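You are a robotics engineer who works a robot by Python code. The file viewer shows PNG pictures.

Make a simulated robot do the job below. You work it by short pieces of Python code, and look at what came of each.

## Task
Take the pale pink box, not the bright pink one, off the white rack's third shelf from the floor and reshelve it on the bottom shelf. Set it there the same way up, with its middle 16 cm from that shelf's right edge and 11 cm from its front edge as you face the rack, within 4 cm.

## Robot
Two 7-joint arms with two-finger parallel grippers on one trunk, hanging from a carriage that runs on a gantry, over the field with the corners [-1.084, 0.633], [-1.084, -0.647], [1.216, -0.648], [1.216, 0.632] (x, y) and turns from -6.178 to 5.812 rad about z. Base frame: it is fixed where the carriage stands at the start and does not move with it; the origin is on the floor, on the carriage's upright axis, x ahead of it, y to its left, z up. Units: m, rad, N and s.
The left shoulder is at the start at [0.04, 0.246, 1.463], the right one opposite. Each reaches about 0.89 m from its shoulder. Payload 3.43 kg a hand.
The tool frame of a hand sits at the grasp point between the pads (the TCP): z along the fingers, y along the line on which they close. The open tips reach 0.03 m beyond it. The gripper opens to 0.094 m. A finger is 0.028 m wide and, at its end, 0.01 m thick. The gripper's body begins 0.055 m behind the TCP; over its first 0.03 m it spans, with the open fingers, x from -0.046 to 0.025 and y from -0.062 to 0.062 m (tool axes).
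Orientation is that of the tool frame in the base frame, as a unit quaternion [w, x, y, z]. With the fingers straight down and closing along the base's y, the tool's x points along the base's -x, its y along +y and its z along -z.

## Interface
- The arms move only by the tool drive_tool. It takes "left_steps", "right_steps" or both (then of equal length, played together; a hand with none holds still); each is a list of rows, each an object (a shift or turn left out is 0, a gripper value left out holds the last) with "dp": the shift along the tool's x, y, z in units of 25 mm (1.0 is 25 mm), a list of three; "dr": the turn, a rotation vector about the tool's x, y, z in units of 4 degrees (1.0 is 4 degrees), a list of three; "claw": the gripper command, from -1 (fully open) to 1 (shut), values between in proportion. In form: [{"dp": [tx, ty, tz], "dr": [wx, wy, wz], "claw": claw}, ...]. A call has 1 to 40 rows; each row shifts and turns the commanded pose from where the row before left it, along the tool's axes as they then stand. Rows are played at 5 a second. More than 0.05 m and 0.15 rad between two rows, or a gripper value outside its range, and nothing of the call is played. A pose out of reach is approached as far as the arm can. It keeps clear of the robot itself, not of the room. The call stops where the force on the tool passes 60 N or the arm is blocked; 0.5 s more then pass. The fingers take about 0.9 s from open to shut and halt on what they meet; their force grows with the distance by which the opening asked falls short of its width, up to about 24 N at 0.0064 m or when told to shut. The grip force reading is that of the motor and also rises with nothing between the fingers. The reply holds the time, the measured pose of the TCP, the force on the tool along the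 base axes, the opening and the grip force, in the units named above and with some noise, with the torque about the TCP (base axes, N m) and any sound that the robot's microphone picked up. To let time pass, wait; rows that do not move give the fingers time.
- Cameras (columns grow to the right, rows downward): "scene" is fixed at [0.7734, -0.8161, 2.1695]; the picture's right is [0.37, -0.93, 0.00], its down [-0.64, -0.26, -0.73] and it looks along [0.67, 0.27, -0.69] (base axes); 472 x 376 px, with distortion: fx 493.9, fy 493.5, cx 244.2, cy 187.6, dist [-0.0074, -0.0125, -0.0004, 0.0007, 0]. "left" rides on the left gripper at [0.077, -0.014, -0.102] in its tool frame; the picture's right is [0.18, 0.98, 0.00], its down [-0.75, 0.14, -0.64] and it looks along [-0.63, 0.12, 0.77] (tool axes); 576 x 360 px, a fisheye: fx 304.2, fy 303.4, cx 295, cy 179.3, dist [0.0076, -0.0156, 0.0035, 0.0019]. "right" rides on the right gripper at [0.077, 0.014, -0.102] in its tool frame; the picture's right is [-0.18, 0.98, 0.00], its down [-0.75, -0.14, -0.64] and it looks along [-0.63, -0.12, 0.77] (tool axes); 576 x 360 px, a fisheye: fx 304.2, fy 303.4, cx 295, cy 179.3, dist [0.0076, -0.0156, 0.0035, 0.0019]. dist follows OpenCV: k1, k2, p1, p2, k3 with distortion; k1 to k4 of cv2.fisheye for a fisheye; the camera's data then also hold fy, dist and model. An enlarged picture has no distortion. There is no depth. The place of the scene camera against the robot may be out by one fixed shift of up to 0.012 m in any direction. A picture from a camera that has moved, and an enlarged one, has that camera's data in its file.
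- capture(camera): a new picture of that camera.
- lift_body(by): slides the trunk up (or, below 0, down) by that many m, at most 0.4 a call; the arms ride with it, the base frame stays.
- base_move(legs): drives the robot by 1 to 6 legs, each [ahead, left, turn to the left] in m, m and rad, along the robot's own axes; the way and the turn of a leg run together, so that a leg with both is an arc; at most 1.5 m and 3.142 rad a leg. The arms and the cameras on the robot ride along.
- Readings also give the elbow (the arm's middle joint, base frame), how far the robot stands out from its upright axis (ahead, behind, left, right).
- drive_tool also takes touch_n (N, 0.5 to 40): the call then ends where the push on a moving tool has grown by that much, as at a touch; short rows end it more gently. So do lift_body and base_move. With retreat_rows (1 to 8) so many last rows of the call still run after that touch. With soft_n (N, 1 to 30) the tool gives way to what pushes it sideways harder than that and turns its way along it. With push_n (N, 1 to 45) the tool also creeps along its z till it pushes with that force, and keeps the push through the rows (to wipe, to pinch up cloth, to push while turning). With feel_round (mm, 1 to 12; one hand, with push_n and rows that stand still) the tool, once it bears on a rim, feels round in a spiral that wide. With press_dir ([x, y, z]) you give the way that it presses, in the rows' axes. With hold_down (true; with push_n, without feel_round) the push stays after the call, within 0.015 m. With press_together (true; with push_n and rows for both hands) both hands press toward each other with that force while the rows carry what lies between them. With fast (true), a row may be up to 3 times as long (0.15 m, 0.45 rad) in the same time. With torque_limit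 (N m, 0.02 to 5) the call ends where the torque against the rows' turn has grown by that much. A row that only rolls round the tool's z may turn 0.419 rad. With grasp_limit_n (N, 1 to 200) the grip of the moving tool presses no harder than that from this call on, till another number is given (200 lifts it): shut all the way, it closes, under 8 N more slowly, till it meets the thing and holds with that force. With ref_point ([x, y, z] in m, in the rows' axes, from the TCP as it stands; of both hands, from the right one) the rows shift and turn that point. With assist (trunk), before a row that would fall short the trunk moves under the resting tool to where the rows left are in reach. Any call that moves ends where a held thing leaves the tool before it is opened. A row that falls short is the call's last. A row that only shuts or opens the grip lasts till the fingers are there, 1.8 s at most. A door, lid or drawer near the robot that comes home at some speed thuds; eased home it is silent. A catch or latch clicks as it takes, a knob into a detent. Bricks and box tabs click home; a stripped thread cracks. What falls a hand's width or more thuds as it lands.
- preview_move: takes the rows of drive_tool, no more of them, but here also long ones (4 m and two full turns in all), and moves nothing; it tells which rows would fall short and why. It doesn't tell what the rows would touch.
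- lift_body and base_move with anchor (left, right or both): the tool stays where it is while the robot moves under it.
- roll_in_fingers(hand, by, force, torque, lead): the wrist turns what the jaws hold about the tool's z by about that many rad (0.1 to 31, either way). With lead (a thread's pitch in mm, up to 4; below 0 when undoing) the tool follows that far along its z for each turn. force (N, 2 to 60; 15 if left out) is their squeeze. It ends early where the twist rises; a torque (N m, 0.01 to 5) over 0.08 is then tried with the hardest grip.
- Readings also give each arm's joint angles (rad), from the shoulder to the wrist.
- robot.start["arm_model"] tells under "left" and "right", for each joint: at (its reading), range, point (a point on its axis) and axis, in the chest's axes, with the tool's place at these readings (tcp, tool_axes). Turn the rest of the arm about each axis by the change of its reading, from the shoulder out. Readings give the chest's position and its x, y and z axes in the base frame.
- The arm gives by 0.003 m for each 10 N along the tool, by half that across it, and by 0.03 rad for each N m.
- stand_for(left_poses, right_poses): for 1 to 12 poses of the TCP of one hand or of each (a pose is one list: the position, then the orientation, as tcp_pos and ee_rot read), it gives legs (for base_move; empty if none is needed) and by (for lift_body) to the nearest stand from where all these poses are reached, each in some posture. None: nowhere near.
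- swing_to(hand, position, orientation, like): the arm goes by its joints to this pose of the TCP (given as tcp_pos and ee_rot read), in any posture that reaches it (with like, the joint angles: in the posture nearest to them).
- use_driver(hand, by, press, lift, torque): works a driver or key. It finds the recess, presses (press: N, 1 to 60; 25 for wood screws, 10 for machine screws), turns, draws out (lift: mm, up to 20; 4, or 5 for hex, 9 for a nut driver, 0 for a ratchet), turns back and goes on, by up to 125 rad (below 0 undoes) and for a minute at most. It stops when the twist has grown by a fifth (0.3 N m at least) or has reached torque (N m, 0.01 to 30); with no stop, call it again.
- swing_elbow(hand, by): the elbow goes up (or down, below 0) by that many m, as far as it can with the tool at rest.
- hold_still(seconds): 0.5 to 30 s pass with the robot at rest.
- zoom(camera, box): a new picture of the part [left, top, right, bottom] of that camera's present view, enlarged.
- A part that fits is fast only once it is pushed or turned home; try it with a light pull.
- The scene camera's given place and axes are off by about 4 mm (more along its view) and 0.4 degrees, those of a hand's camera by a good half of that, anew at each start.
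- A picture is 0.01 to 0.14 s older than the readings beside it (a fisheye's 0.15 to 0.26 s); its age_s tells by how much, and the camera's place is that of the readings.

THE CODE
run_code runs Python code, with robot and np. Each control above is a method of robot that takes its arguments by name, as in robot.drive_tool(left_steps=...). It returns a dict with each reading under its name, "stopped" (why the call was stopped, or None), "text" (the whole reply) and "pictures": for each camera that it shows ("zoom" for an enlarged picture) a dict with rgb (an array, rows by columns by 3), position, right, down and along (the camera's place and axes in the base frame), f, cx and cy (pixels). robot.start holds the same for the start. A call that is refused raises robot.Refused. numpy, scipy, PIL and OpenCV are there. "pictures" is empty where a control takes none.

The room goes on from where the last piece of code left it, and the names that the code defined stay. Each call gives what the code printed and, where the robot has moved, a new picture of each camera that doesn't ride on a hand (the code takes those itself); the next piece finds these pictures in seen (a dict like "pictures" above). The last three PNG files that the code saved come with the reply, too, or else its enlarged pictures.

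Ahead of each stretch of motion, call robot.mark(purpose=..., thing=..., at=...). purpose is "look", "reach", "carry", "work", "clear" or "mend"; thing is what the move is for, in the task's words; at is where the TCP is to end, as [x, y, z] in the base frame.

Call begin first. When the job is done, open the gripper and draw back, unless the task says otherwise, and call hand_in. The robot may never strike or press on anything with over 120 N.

Request:
begin()

```text
The code runs in /workdir/runs/start0.
t: 0.0
left_tcp_pos: [0.5156, 0.1428, 1.5539]
left_ee_rot: [0.0, 0.0, 1.0, 0.0]
left_ft_force: [-0.4, 0.2, 0.3]
left_torque: [0.01, 0.03, 0.01]
left_finger_gap: 0.0941
left_grasp_force: 0.2
left_joint angles: [2.637, 0.021, -2.498, 1.201, -1.459, 1.258, 2.262]
left_elbow: [0.2284, 0.2339, 1.7487]
right_tcp_pos: [0.4481, -0.3057, 0.9996]
right_ee_rot: [0.0, 0.001, 1.0, 0.0]
right_ft_force: [0.5, 0.3, 0.1]
right_torque: [0.02, 0.01, -0.01]
right_finger_gap: 0.0942
right_grasp_force: 0.2
right_joint angles: [0.791, 0.841, -1.052, 1.585, -1.459, -0.49, 2.152]
right_elbow: [0.2282, -0.4818, 1.3005]
trunk travel left (down, up): [-0.616, 0.165]
robot x, y, heading: [0.0032, -0.0018, 0.002]
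stands out: [0.569, 0.094, 0.317, 0.563]
chest position: [-0.0, 0.001, 1.4648]
chest axes: [[1.0, 0.0, 0.0], [0.0, 1.0, 0.0], [0.0, 0.0, 1.0]]
at 0 s; pictures: scene
```

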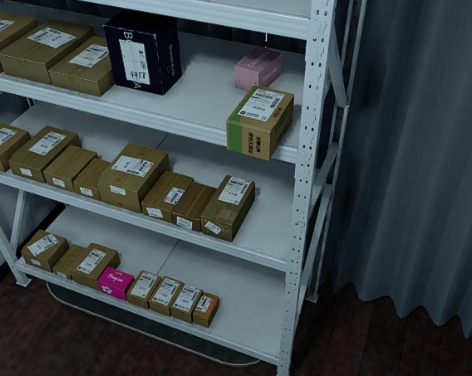

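```python
import json
from PIL import Image
print({k:(v if k not in('pictures','text') else '...') for k,v in robot.start.items()})
def save(p,name,s=1):
    im=Image.fromarray(np.asarray(p['rgb']).astype(np.uint8))
    if s!=1: im=im.resize((int(im.width*s),int(im.height*s)),Image.LANCZOS)
    im.save(name)
sc=robot.capture(camera='scene')['pictures']['scene']
print({k:v for k,v in sc.items() if k!='rgb'})
save(sc,'sc.png',3)
L0=robot.capture(camera='left')['pictures']['left']
R0=robot.capture(camera='right')['pictures']['right']
save(L0,'L0.png',2);save(R0,'R0.png',2)
print({k:v for k,v in L0.items() if k!='rgb'})
```

```text
{'stopped': None, 'text': '...', 't': 0.0, 'left_tcp_pos': [0.5156, 0.1428, 1.5539], 'left_ee_rot': [0.0, 0.0, 1.0, 0.0], 'left_ft_force': [-0.4, 0.2, 0.3], 'left_torque': [0.01, 0.03, 0.01], 'left_finger_gap': 0.0941, 'left_grasp_force': 0.2, 'left_joint angles': [2.637, 0.021, -2.498, 1.201, -1.459, 1.258, 2.262], 'left_elbow': [0.2284, 0.2339, 1.7487], 'right_tcp_pos': [0.4481, -0.3057, 0.9996], 'right_ee_rot': [0.0, 0.001, 1.0, 0.0], 'right_ft_force': [0.5, 0.3, 0.1], 'right_torque': [0.02, 0.01, -0.01], 'right_finger_gap': 0.0942, 'right_grasp_force': 0.2, 'right_joint angles': [0.791, 0.841, -1.052, 1.585, -1.459, -0.49, 2.152], 'right_elbow': [0.2282, -0.4818, 1.3005], 'trunk travel left (down, up)': [-0.616, 0.165], 'robot x, y, heading': [0.0032, -0.0018, 0.002], 'stands out': [0.569, 0.094, 0.317, 0.563], 'chest position': [-0.0, 0.001, 1.4648], 'chest axes': [[1.0, 0.0, 0.0], [0.0, 1.0, 0.0], [0.0, 0.0, 1.0]], 'pictures': '...', 'arm_model': {'left': {'at': [2.63719, 0.02112, -2.49774, 1.20114, -1.45997, 1.25891, 2.26142], 'range': [[-1.15192, 2.96706], [-0.40143, 2.56563], [-2.56563, 2.56563], [0.03491, 2.51327], [-1.46608, 1.46608],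 [-2.00713, 2.00713], [-3.00197, 3.00197]], 'point': [[0.04, 0.1732, 0.0], [0.04, 0.2462, 0.0], [0.0891, 0.2483, 0.089], [0.2258, 0.2346, 0.2848], [0.4677, 0.0857, 0.305], [0.5151, 0.143, 0.281], [0.5151, 0.143, 0.226]], 'axis': [[0.0, -1.0, 0.0], [-0.8755, 0.0, 0.4833], [-0.4832, -0.0211, -0.8753], [0.5174, 0.7996, -0.3049], [-0.1954, -0.2365, -0.9518], [-0.7708, 0.6371, -0.0001], [-0.0001, 0.0, 1.0]], 'slides': [False, False, False, False, False, False, False], 'tcp': [0.5151, 0.143, 0.091], 'tool_axes': [[-1.0, 0.0001, -0.0001], [0.0001, 1.0, 0.0], [0.0001, 0.0, -1.0]]}, 'right': {'at': [0.79098, 0.84125, -1.05313, 1.58546, -1.45997, -0.49044, 2.15269], 'range': [[-1.15192, 2.96706], [-0.40143, 2.56563], [-2.56563, 2.56563], [0.03491, 2.51327], [-1.46608, 1.46608], [-2.00713, 2.00713], [-3.00197, 3.00197]], 'point': [[0.04, -0.1732, 0.0], [0.04, -0.2462, 0.0], [0.0882, -0.322, -0.0476], [0.2258, -0.4807, -0.162], [0.4679, -0.3367, -0.2041], [0.4477, -0.306, -0.2731], [0.4478, -0.306, -0.3281]], 'axis': [[0.0, -1.0, 0.0], [-0.7032, 0.0, -0.711], [0.4739, -0.7455, -0.4687], [0.3487, -0.3299, 0.8773], [0.4857, -0.7369, -0.4701], [0.8352, 0.5499, 0.0009], [0.0013, -0.0004, -1.0]], 'slides': [False, False, False, False, False, False, False], 'tcp': [0.448, -0.3061, -0.4631], 'tool_axes': [[-1.0, -0.0003, -0.0013], [-0.0003, 1.0, -0.0004], [0.0013, -0.0004, -1.0]]}}}
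{'position': array([ 0.7734, -0.8161,  2.1695]), 'right': array([ 0.3745, -0.9272,  0.    ]), 'down': array([-0.6386, -0.2579, -0.7251]), 'along': array([ 0.6723,  0.2715, -0.6887]), 'f': 493.9, 'cx': 244.2, 'cy': 187.6, 'fy': 493.5, 'dist': array([-0.0074, -0.0125, -0.0004,  0.0007,  0.    ]), 'model': 'radial', 'age_s': 0.072}
{'position': array([0.4384, 0.1288, 1.6565]), 'right': array([-1.858e-01,  9.826e-01,  1.000e-04]), 'down': array([0.7533, 0.1424, 0.6421]), 'along': array([ 0.6309,  0.1194, -0.7666]), 'f': 304.2, 'cx': 295.0, 'cy': 179.3, 'fy': 303.4, 'dist': array([ 0.0076, -0.0156,  0.0035,  0.0019]), 'model': 'fisheye', 'age_s': 0.197}
at 0 s; pictures: sc.png, L0.png, R0.png
```

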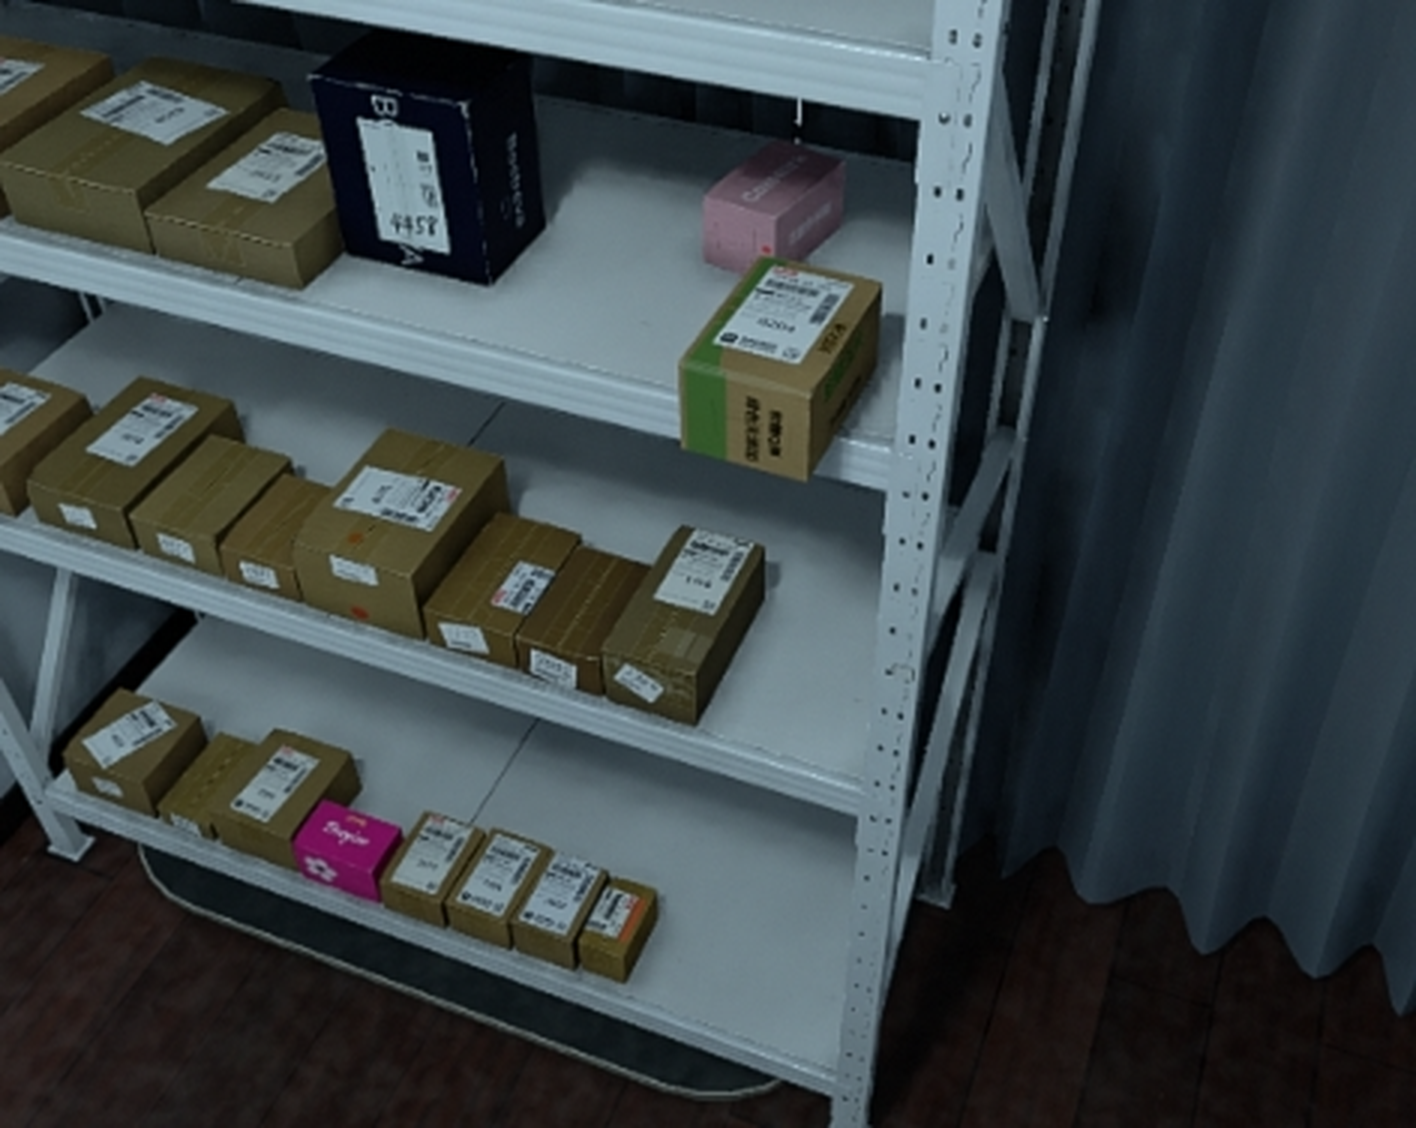

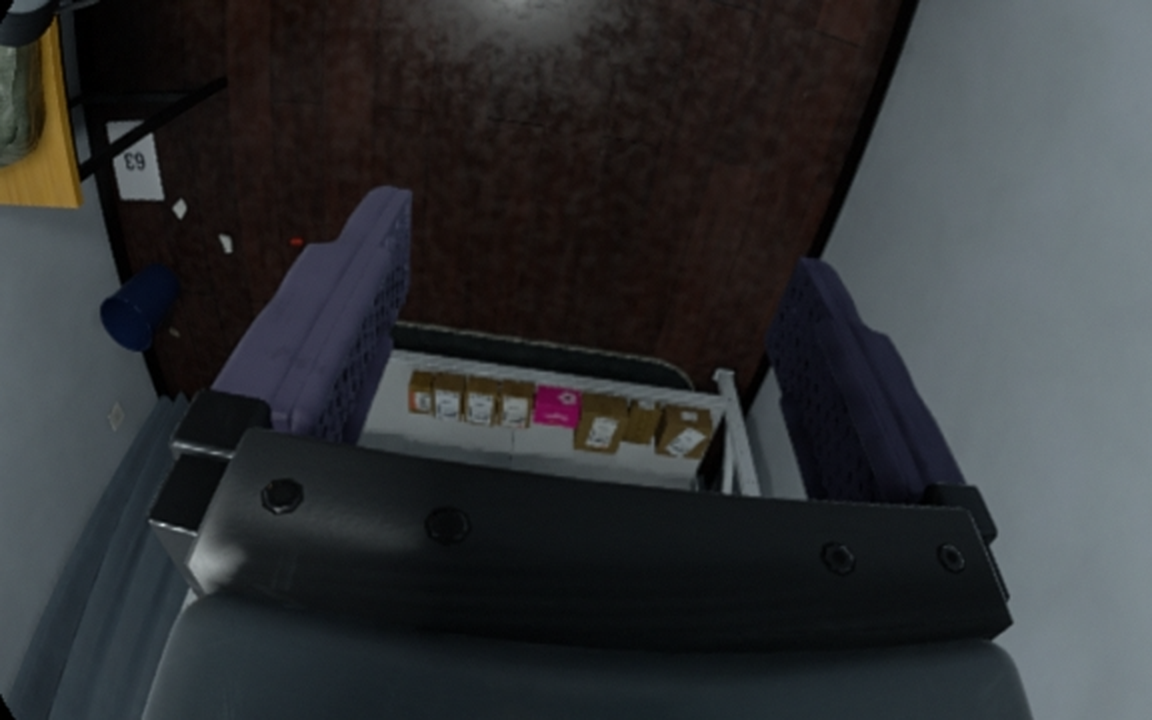

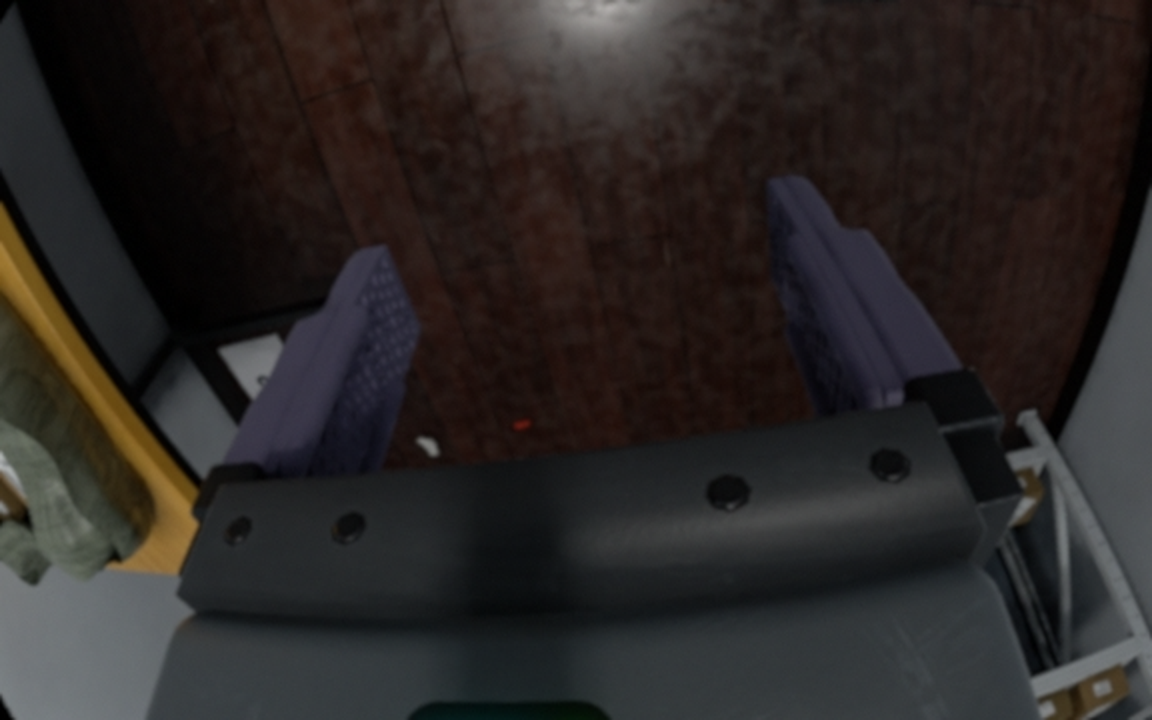

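```python
import cv2
def zoom(cam,box,name=None,s=1):
    r=robot.zoom(camera=cam,box=box)
    p=r['pictures']['zoom']
    if name: save(p,name,s)
    return p
Z1=zoom('scene',[210,35,330,170],'Z1.png',1)
print({k:v for k,v in Z1.items() if k!='rgb'},Z1['rgb'].shape)
Z2=zoom('scene',[180,260,340,376],'Z2.png',1)
print({k:v for k,v in Z2.items() if k!='rgb'},Z2['rgb'].shape)
Z3=zoom('left',[170,150,400,260],'Z3.png',1)
print({k:v for k,v in Z3.items() if k!='rgb'},Z3['rgb'].shape)
```

```text
{'position': array([ 0.7734, -0.8161,  2.1695]), 'right': array([ 0.3745, -0.9272,  0.    ]), 'down': array([-0.6386, -0.2579, -0.7251]), 'along': array([ 0.6723,  0.2715, -0.6887]), 'f': 1374.9, 'cx': 164.1, 'cy': 425.3, 'age_s': 0.072} (376, 472, 3)
{'position': array([ 0.7734, -0.8161,  2.1695]), 'right': array([ 0.3745, -0.9272,  0.    ]), 'down': array([-0.6386, -0.2579, -0.7251]), 'along': array([ 0.6723,  0.2715, -0.6887]), 'f': 1454.5, 'cx': 189.5, 'cy': -196.8, 'age_s': 0.072} (376, 472, 3)
{'position': array([0.4384, 0.1288, 1.6565]), 'right': array([-1.858e-01,  9.826e-01,  1.000e-04]), 'down': array([0.7533, 0.1424, 0.6421]), 'along': array([ 0.6309,  0.1194, -0.7666]), 'f': 706.4, 'cx': 315.4, 'cy': 222.0, 'age_s': 0.197} (576, 576, 3)
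at 0 s; pictures: Z1.png, Z2.png, Z3.png
```

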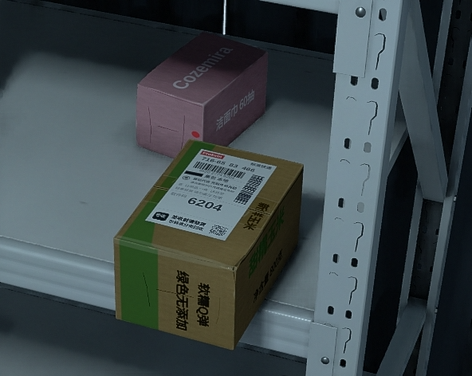

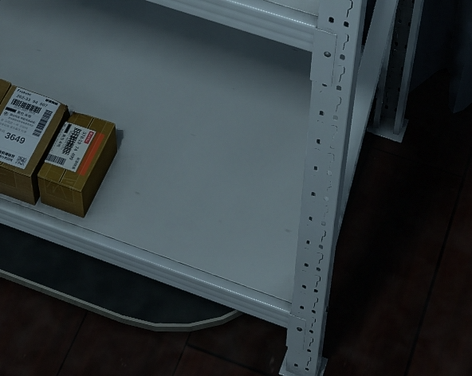

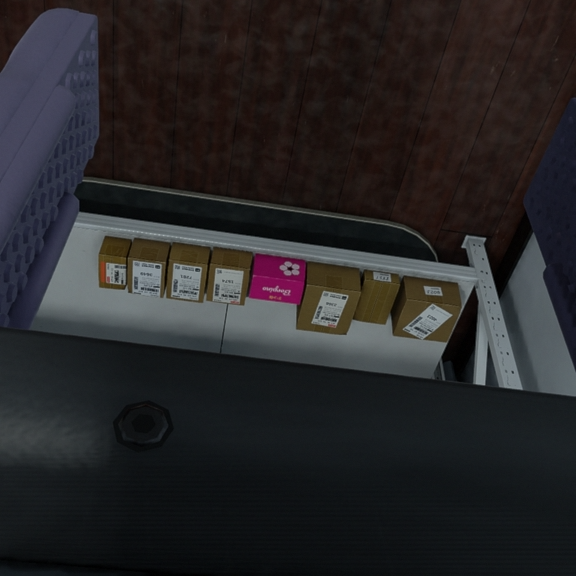

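```python
from PIL import ImageDraw
def ray(p,u,v):
    if p.get('model')=='fisheye':
        K=np.array([[p['f'],0,p['cx']],[0,p['fy'],p['cy']],[0,0,1]])
        x,y=cv2.fisheye.undistortPoints(np.array([[[u,v]]],float),K,np.array(p['dist']))[0,0]
    elif p.get('model')=='radial':
        K=np.array([[p['f'],0,p['cx']],[0,p['fy'],p['cy']],[0,0,1]])
        x,y=cv2.undistortPoints(np.array([[[u,v]]],float),K,np.array(p['dist']))[0,0]
    else:
        x=(u-p['cx'])/p['f'];y=(v-p['cy'])/p['f']
    d=x*np.array(p['right'])+y*np.array(p['down'])+np.array(p['along'])
    return np.array(p['position']),d/np.linalg.norm(d)
def hit(p,u,v,ax,val):
    o,d=ray(p,u,v); return o+d*(val-o[ax])/d[ax]
def proj(p,X):
    X=np.array(X,float)-p['position']
    c=np.array([X@p['right'],X@p['down'],X@p['along']])
    if p.get('model')=='fisheye':
        r=np.hypot(c[0],c[1]);th=np.arctan2(r,c[2]);k=p['dist']
        td=th*(1+k[0]*th**2+k[1]*th**4+k[2]*th**6+k[3]*th**8)
        return np.array([p['cx']+p['f']*td*c[0]/r,p['cy']+p['fy']*td*c[1]/r])
    if p.get('model')=='radial':
        K=np.array([[p['f'],0,p['cx']],[0,p['fy'],p['cy']],[0,0,1]])
        return cv2.projectPoints(c[None],np.zeros(3),np.zeros(3),K,np.array(p['dist']))[0][0,0]
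    return np.array([p['cx']+p['f']*c[0]/c[2],p['cy']+p['f']*c[1]/c[2]])
def tri(obs):
    A=np.zeros((3,3));b=np.zeros(3);rs=[ray(*o) for o in obs]
    for o,d in rs:
        M=np.eye(3)-np.outer(d,d);A+=M;b+=M@o
    X=np.linalg.solve(A,b)
    return X,[round(float(np.linalg.norm(np.cross(X-o,d))),4) for o,d in rs]
def show(p,name,s=3,gain=1.6,lines=None,grid=50):
    a=np.asarray(p['rgb']).astype(float)/255
    a=np.clip(a**0.8*gain*0.85,0,1)
    im=Image.fromarray((a*255).astype(np.uint8));im=im.resize((im.width*s,im.height*s),Image.BICUBIC)
    d=ImageDraw.Draw(im)
    if grid:
        for u in range(0,a.shape[1],grid):
            d.line([((u+.5)*s,0),((u+.5)*s,8)],fill='yellow');d.text((u*s+3,8),str(u),fill='yellow')
        for v in range(0,a.shape[0],grid):
            d.line([(0,(v+.5)*s),(8,(v+.5)*s)],fill='yellow');d.text((10,v*s),str(v),fill='yellow')
    for L in (lines or []):
        A,B=np.array(L[0],float),np.array(L[1],float)
        pts=[tuple((proj(p,A+(B-A)*t)+.5)*s) for t in np.linspace(0,1,20) if (A+(B-A)*t-p['position'])@p['along']>0.02]
        if len(pts)>1:d.line(pts,fill=L[2] if len(L)>2 else 'red',width=1)
    im.save(name)
ZA=zoom('scene',[250,315,325,376]);show(ZA,'ZA.png',3,2.2)
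ZB=zoom('scene',[0,240,75,300]);show(ZB,'ZB.png',3,2.0)
ZC=zoom('left',[300,165,380,245]);show(ZC,'ZC.png',2,2.0)
```

```text
at 0 s; pictures: ZA.png, ZB.png, ZC.png
```

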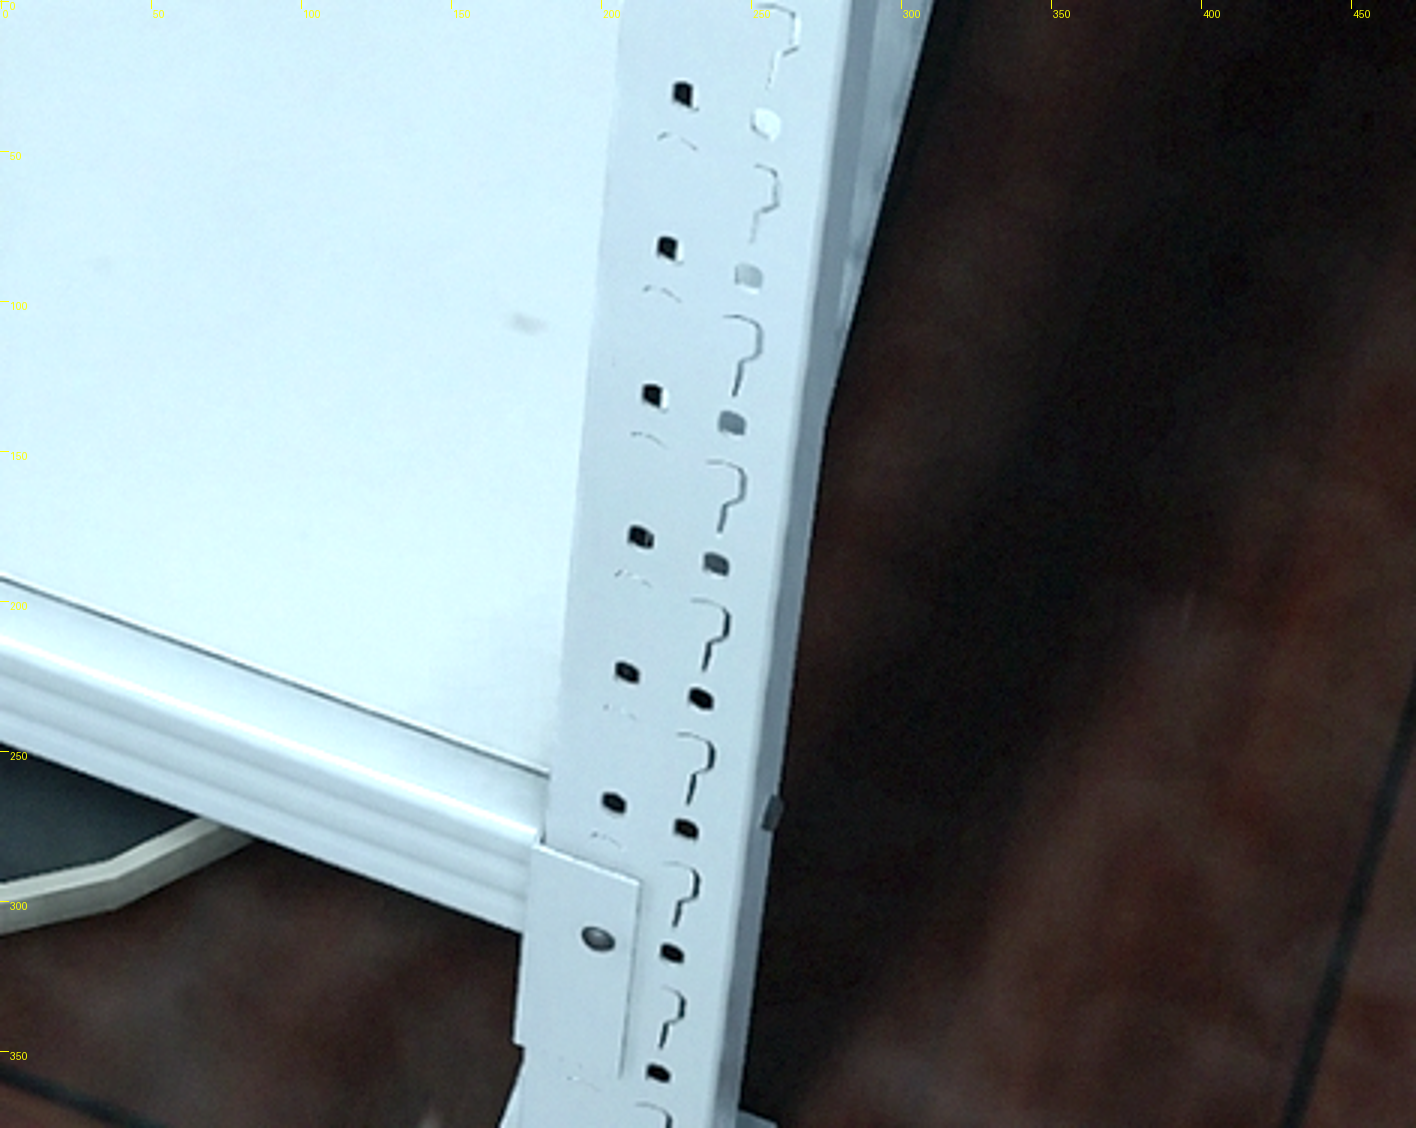

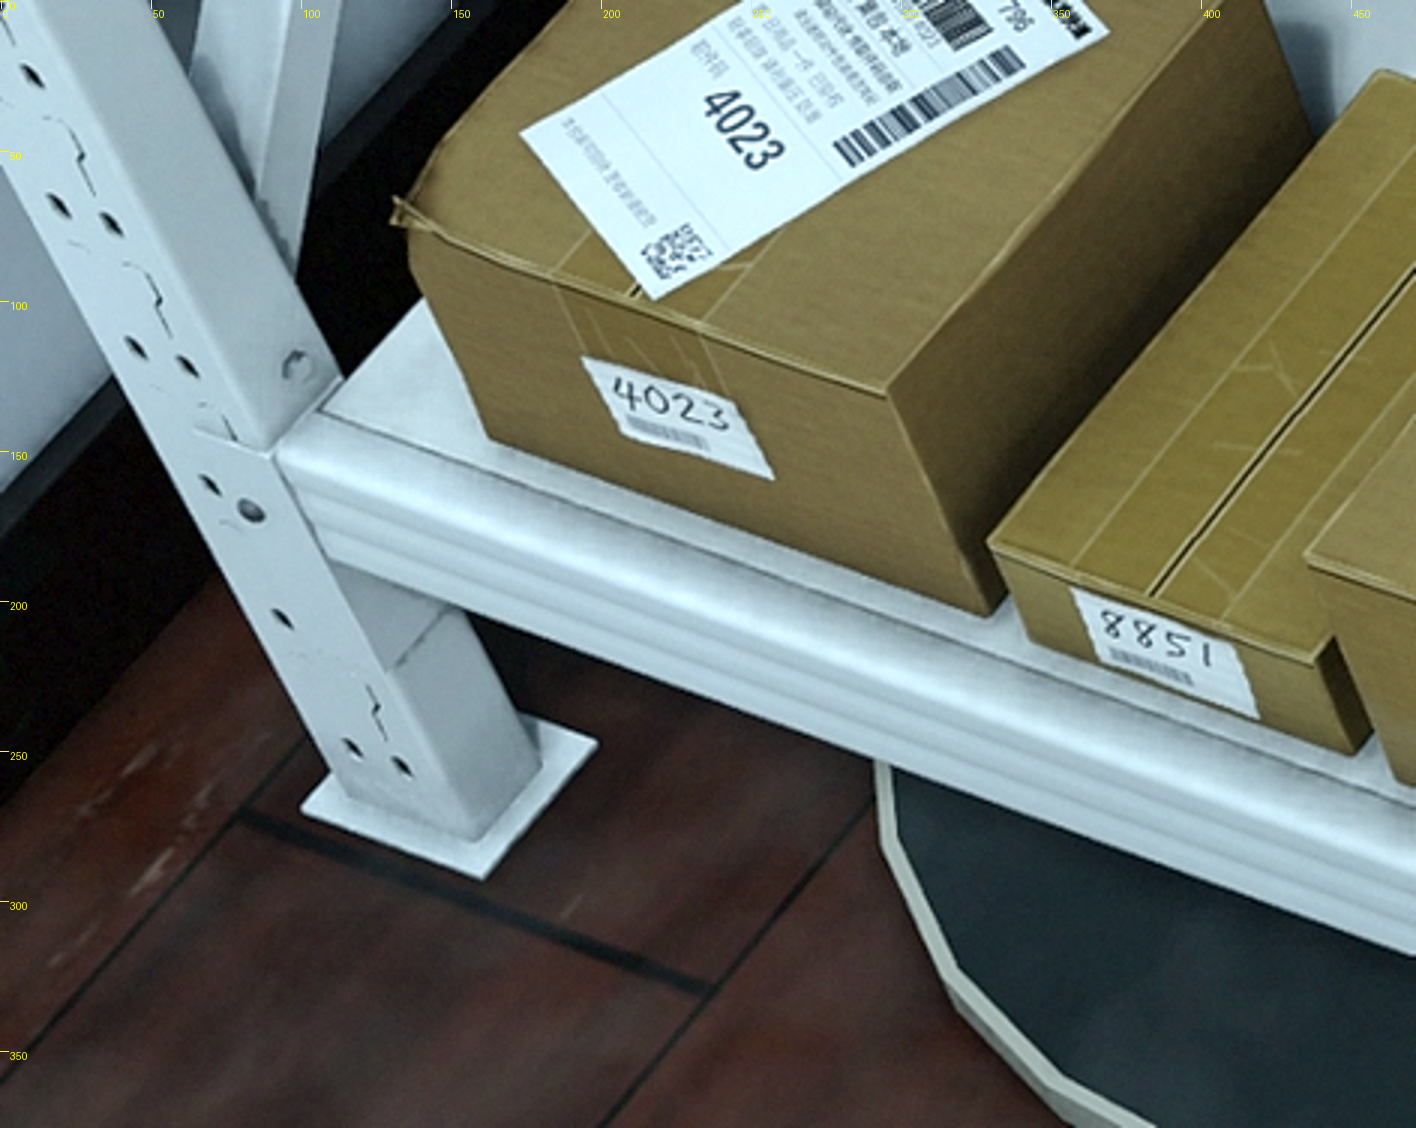

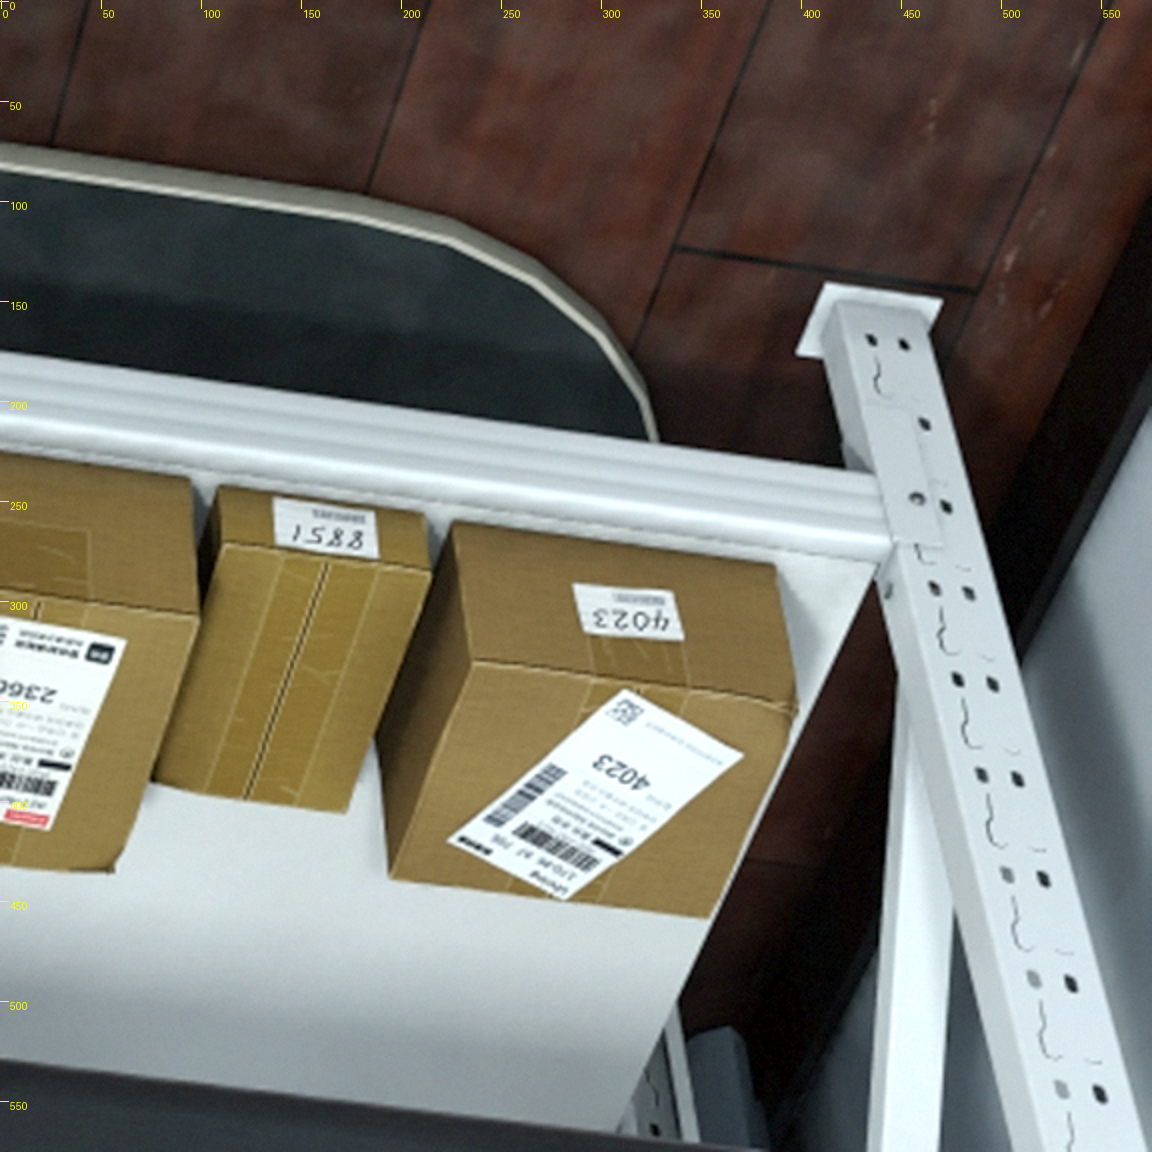

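```python
def P(p,u,v,s): return (p,u/s-.5,v/s-.5)
np.set_printoptions(precision=4,suppress=True)
for n,a,b in [('foot fr',(484,878),(826,283)),('foot fl',(301,807),(943,299)),('foot br',(598,742),(796,353)),('bolt',(251,510),(917,498)),('beam top end',(272,456),(893,541)),('seam',(318,410),(878,563)),('lab1',(520,133),(744,754)),('lab2',(655,299),(625,689)),('lab3',(1109,32),(447,840)),('boxb',(988,616),(454,521)),('boxt',(887,392),(472,661))]:
    print(n,tri([P(ZB,*a,3),P(ZC,*b,2)]),hit(*P(ZB,*a,3),2,0.003),hit(*P(ZC,*b,2),2,0.003))
print('back right foot',hit(Z2,401,141,2,0.003),hit(Z2,407,120,2,0.003),'front right foot',hit(Z2,327,359,2,0.003),hit(Z2,279,373,2,0.003))
ZD=zoom('scene',[222,38,300,100]);show(ZD,'ZD.png',3,1.8)
ZE=zoom('scene',[215,80,335,175]);show(ZE,'ZE.png',3,1.4)
ZF=zoom('scene',[230,0,370,110]);show(ZF,'ZF.png',3,1.4)
```

```text
foot fr (array([ 1.7754,  0.8581, -0.0262]), [0.0124, 0.0124]) [1.7523 0.823  0.003 ] [1.7647 0.8558 0.003 ]
foot fl (array([ 1.7748,  0.9229, -0.0258]), [0.012, 0.012]) [1.7523 0.8873 0.003 ] [1.764  0.9196 0.003 ]
foot br (array([ 1.8246,  0.8575, -0.0241]), [0.0121, 0.0121]) [1.8019 0.8241 0.003 ] [1.8148 0.8559 0.003 ]
bolt (array([1.7767, 0.8789, 0.1327]), [0.012, 0.012]) [1.8305 0.9725 0.003 ] [1.9045 0.9545 0.003 ]
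beam top end (array([1.7784, 0.8607, 0.1644]), [0.0125, 0.0125]) [1.8485 0.9804 0.003 ] [1.9384 0.9525 0.003 ]
seam (array([1.7951, 0.8591, 0.1645]), [0.0118, 0.0118]) [1.8671 0.9795 0.003 ] [1.9562 0.95   0.003 ]
lab1 (array([1.8374, 0.7875, 0.2669]), [0.0115, 0.0115]) [1.9743 0.9948 0.003 ] [2.1188 0.9248 0.003 ]
lab2 (array([1.8071, 0.7191, 0.2641]), [0.0115, 0.0115]) [1.9379 0.9148 0.003 ] [2.0793 0.8415 0.003 ]
lab3 (array([1.9254, 0.6636, 0.2661]), [0.011, 0.011]) [2.0739 0.8544 0.003 ] [2.2225 0.7757 0.003 ]
boxb (array([1.8075, 0.6451, 0.1633]), [0.0114, 0.0114]) [1.8798 0.7491 0.003 ] [1.9685 0.7105 0.003 ]
boxt (array([1.806 , 0.6441, 0.261 ]), [0.0107, 0.0107]) [1.9353 0.8284 0.003 ] [2.0733 0.7497 0.003 ]
back right foot [ 2.2355 -0.622   0.003 ] [ 2.2812 -0.6199  0.003 ] front right foot [ 1.8136 -0.6248  0.003 ] [ 1.7649 -0.5635  0.003 ]
at 0 s; pictures: ZD.png, ZE.png, ZF.png
```

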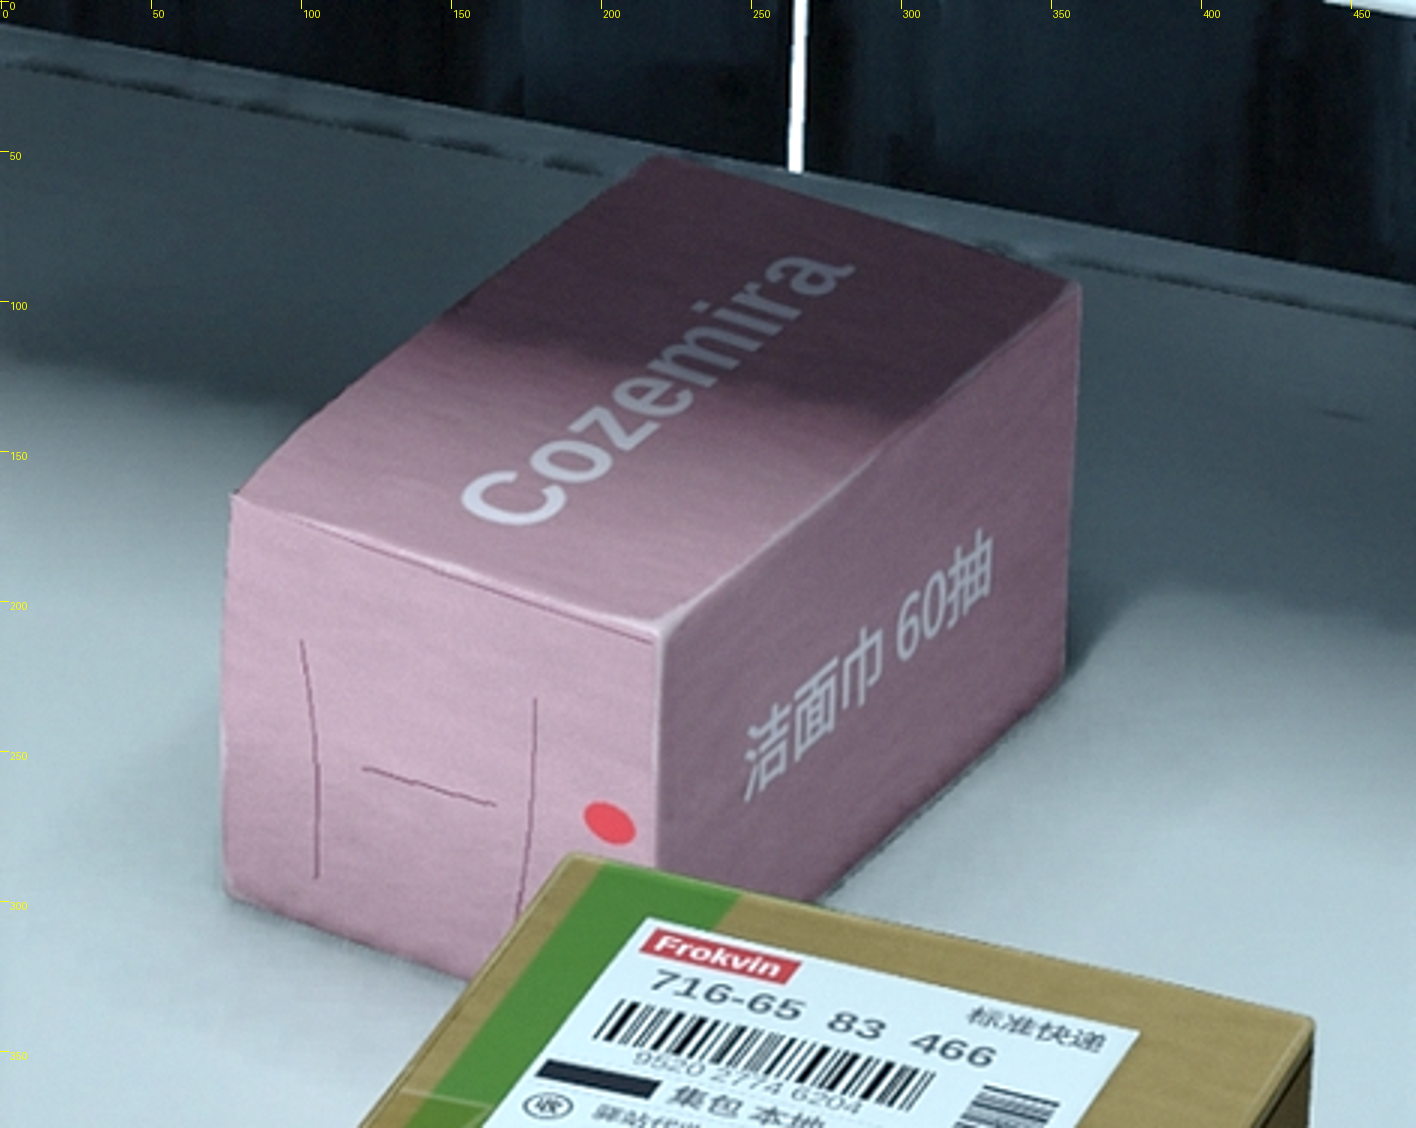

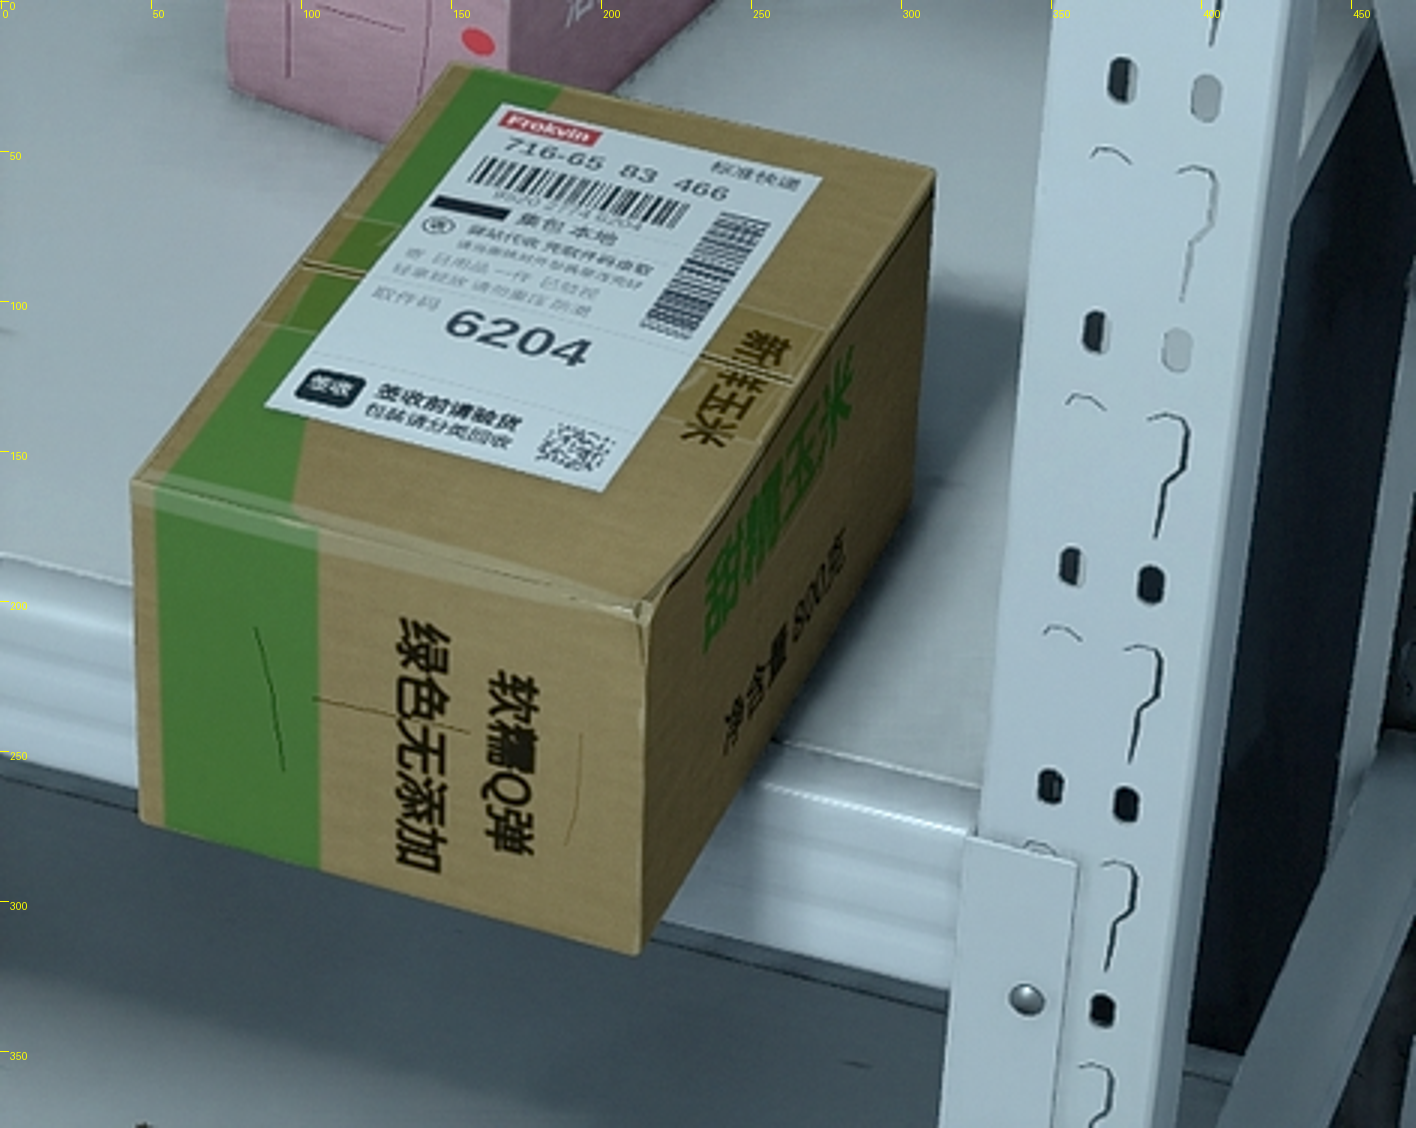

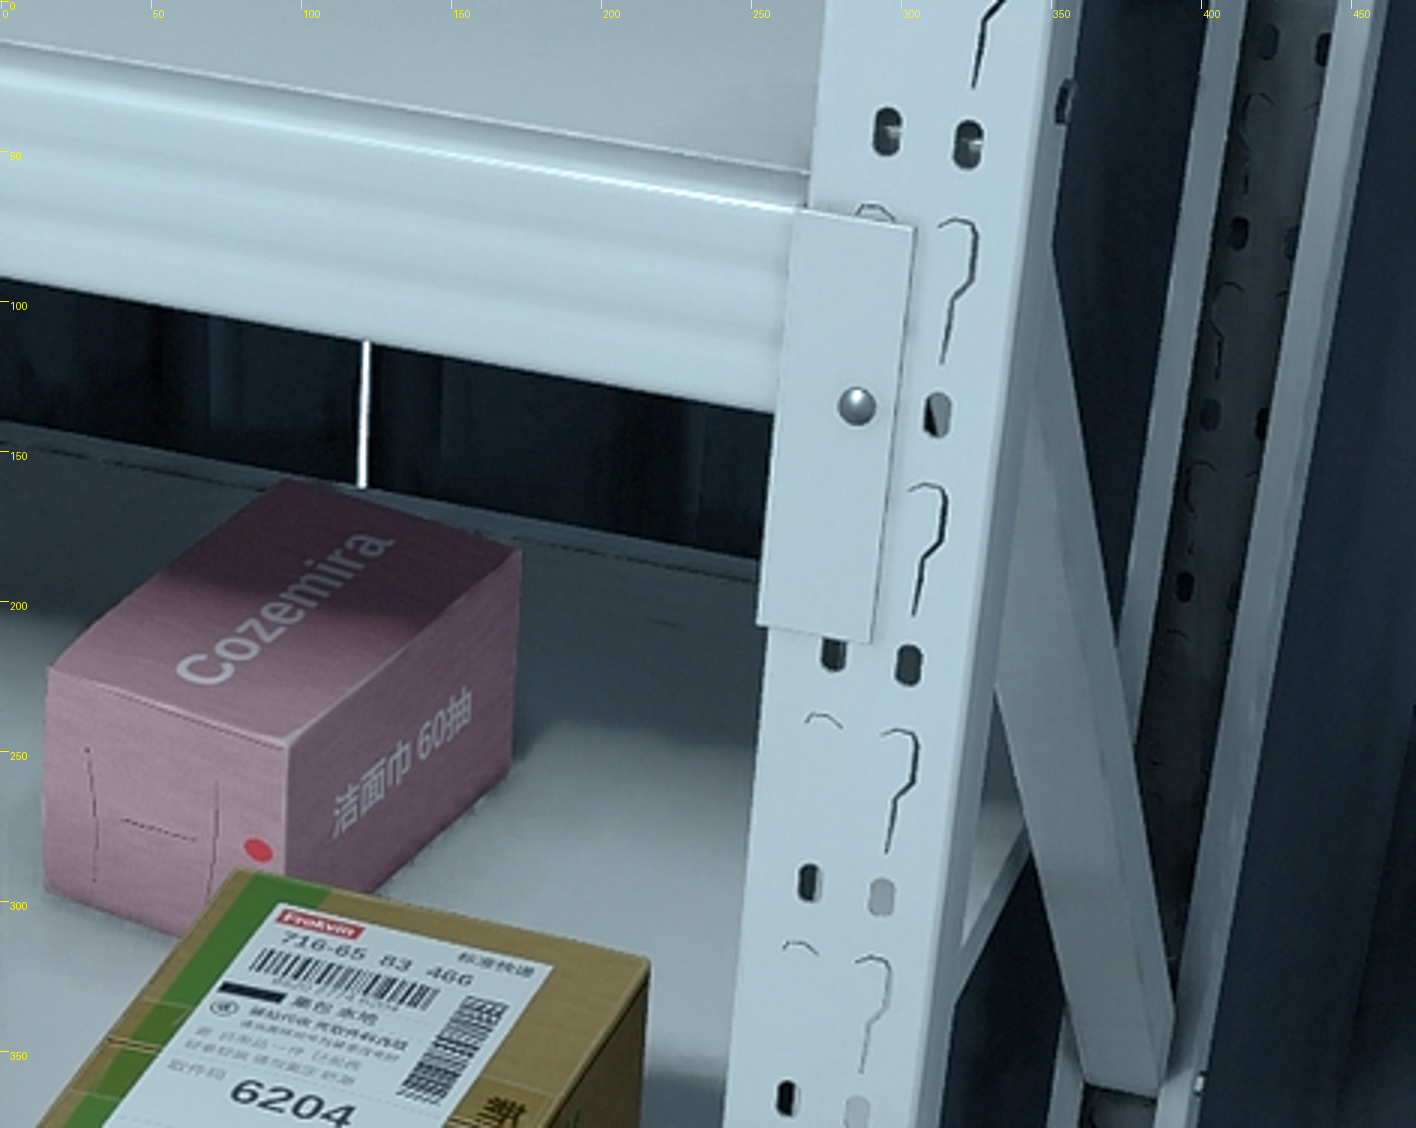

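```python
XF=1.772
print('shelf1 top front right',hit(*P(ZA,540,838,3),0,XF),'bottom',hit(*P(ZA,522,933,3),0,XF), 'post right',hit(*P(ZA,738,895,3),0,XF))
print('shelf3 top',hit(*P(ZE,972,832,3),0,XF),'bottom',hit(*P(ZE,949,989,3),0,XF),'post r',hit(*P(ZE,1168,870,3),0,XF))
print('shelf4 top',hit(*P(ZF,802,207,3),0,XF),'bottom',hit(*P(ZF,776,414,3),0,XF),'post r',hit(*P(ZF,1025,240,3),0,XF))
print('shelf2 top',hit(*P(sc,864,783,3),0,XF),'bottom',hit(*P(sc,860,812,3),0,XF))
z3=hit(*P(ZE,972,832,3),0,XF)[2]
fl=hit(*P(ZD,224,893,3),2,z3);br=hit(*P(ZD,1064,680,3),2,z3)
print('pink bottom fl',fl,'br',br)
def vert(o,X):
    o,d=ray(*o); t=((X[:2]-o[:2])@d[:2])/(d[:2]@d[:2]); return o+d*t
t1=vert(P(ZD,231,493,3),fl);t2=vert(P(ZD,1081,284,3),br);print(t1,t2)
zt=(t1[2]+t2[2])/2
C=[hit(*P(ZD,u,v,3),2,zt) for u,v in [(231,493),(663,627),(1081,284),(663,153)]]
print(np.array(C),[np.linalg.norm(C[i]-C[(i+1)%4]) for i in range(4)],np.mean(C,0),np.degrees(np.arctan2(*(C[2]-C[1])[[1,0]])),np.degrees(np.arctan2(*(C[3]-C[0])[[1,0]])))
B=[hit(*P(ZE,u,v,3),2,z3) for u,v in [(140,821),(639,955),(912,500)]]
print('carton',np.array(B)); tt=[vert(P(ZE,u,v,3),b) for (u,v),b in zip([(131,481),(645,606),(935,170)],B)];print(np.array(tt))
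print(hit(*P(ZE,452,63,3),2,np.mean([t[2] for t in tt])))
print('navy',hit(*P(sc,492,285,3),2,z3),hit(*P(sc,545,228,3),2,z3),hit(*P(sc,348,252,3),2,z3),vert(P(sc,468,103,3),hit(*P(sc,492,285,3),2,z3)))
z1=hit(*P(ZA,540,838,3),0,XF)[2]
print('small carton',hit(Z2,83,217,2,z1),hit(Z2,117,152,2,z1),vert((Z2,81,190),hit(Z2,83,217,2,z1)))
print('back edge',hit(*P(ZD,795,172,3),2,z3))
```

```text
shelf1 top front right [ 1.772  -0.5696  0.1848] bottom [ 1.772  -0.5675  0.1371] post right [ 1.772  -0.6172  0.1925]
shelf3 top [ 1.772  -0.5648  1.3382] bottom [ 1.772  -0.5629  1.291 ] post r [ 1.772  -0.6103  1.3412]
shelf4 top [ 1.772  -0.5636  1.7   ] bottom [ 1.772  -0.5622  1.6523] post r [ 1.772  -0.6122  1.7011]
shelf2 top [ 1.772  -0.5674  0.8683] bottom [ 1.772  -0.566   0.8151]
pink bottom fl [ 1.9951 -0.2892  1.3382] br [ 2.1151 -0.4001  1.3382]
[ 1.9959 -0.2913  1.4147] [ 2.1148 -0.3991  1.4151]
[[ 1.9957 -0.2914  1.4149]
 [ 1.9825 -0.3729  1.4149]
 [ 2.1151 -0.3991  1.4149]
 [ 2.1319 -0.3161  1.4149]] [np.float64(0.08253021204482884), np.float64(0.1351141061298697), np.float64(0.08461012959347569), np.float64(0.13842452125388335)] [ 2.0563 -0.3449  1.4149] -11.181702465860553 -10.300163283083748
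carton [[ 1.7054 -0.3895  1.3382]
 [ 1.7037 -0.5098  1.3382]
 [ 1.8874 -0.5133  1.3382]]
[[ 1.7056 -0.3898  1.432 ]
 [ 1.7031 -0.5079  1.4336]
 [ 1.8871 -0.5124  1.4311]]
[ 1.8865 -0.3934  1.4322]
navy [ 1.8754 -0.1054  1.3382] [ 1.9944 -0.1044  1.3382] [1.8744 0.0653 1.3382] [ 1.8753 -0.1053  1.5357]
small carton [ 1.8006 -0.2262  0.1848] [ 1.925  -0.2274  0.1848] [ 1.801  -0.2269  0.2606]
back edge [ 2.2723 -0.2916  1.3382]
at 0 s; pictures: none, as the robot has not moved
```

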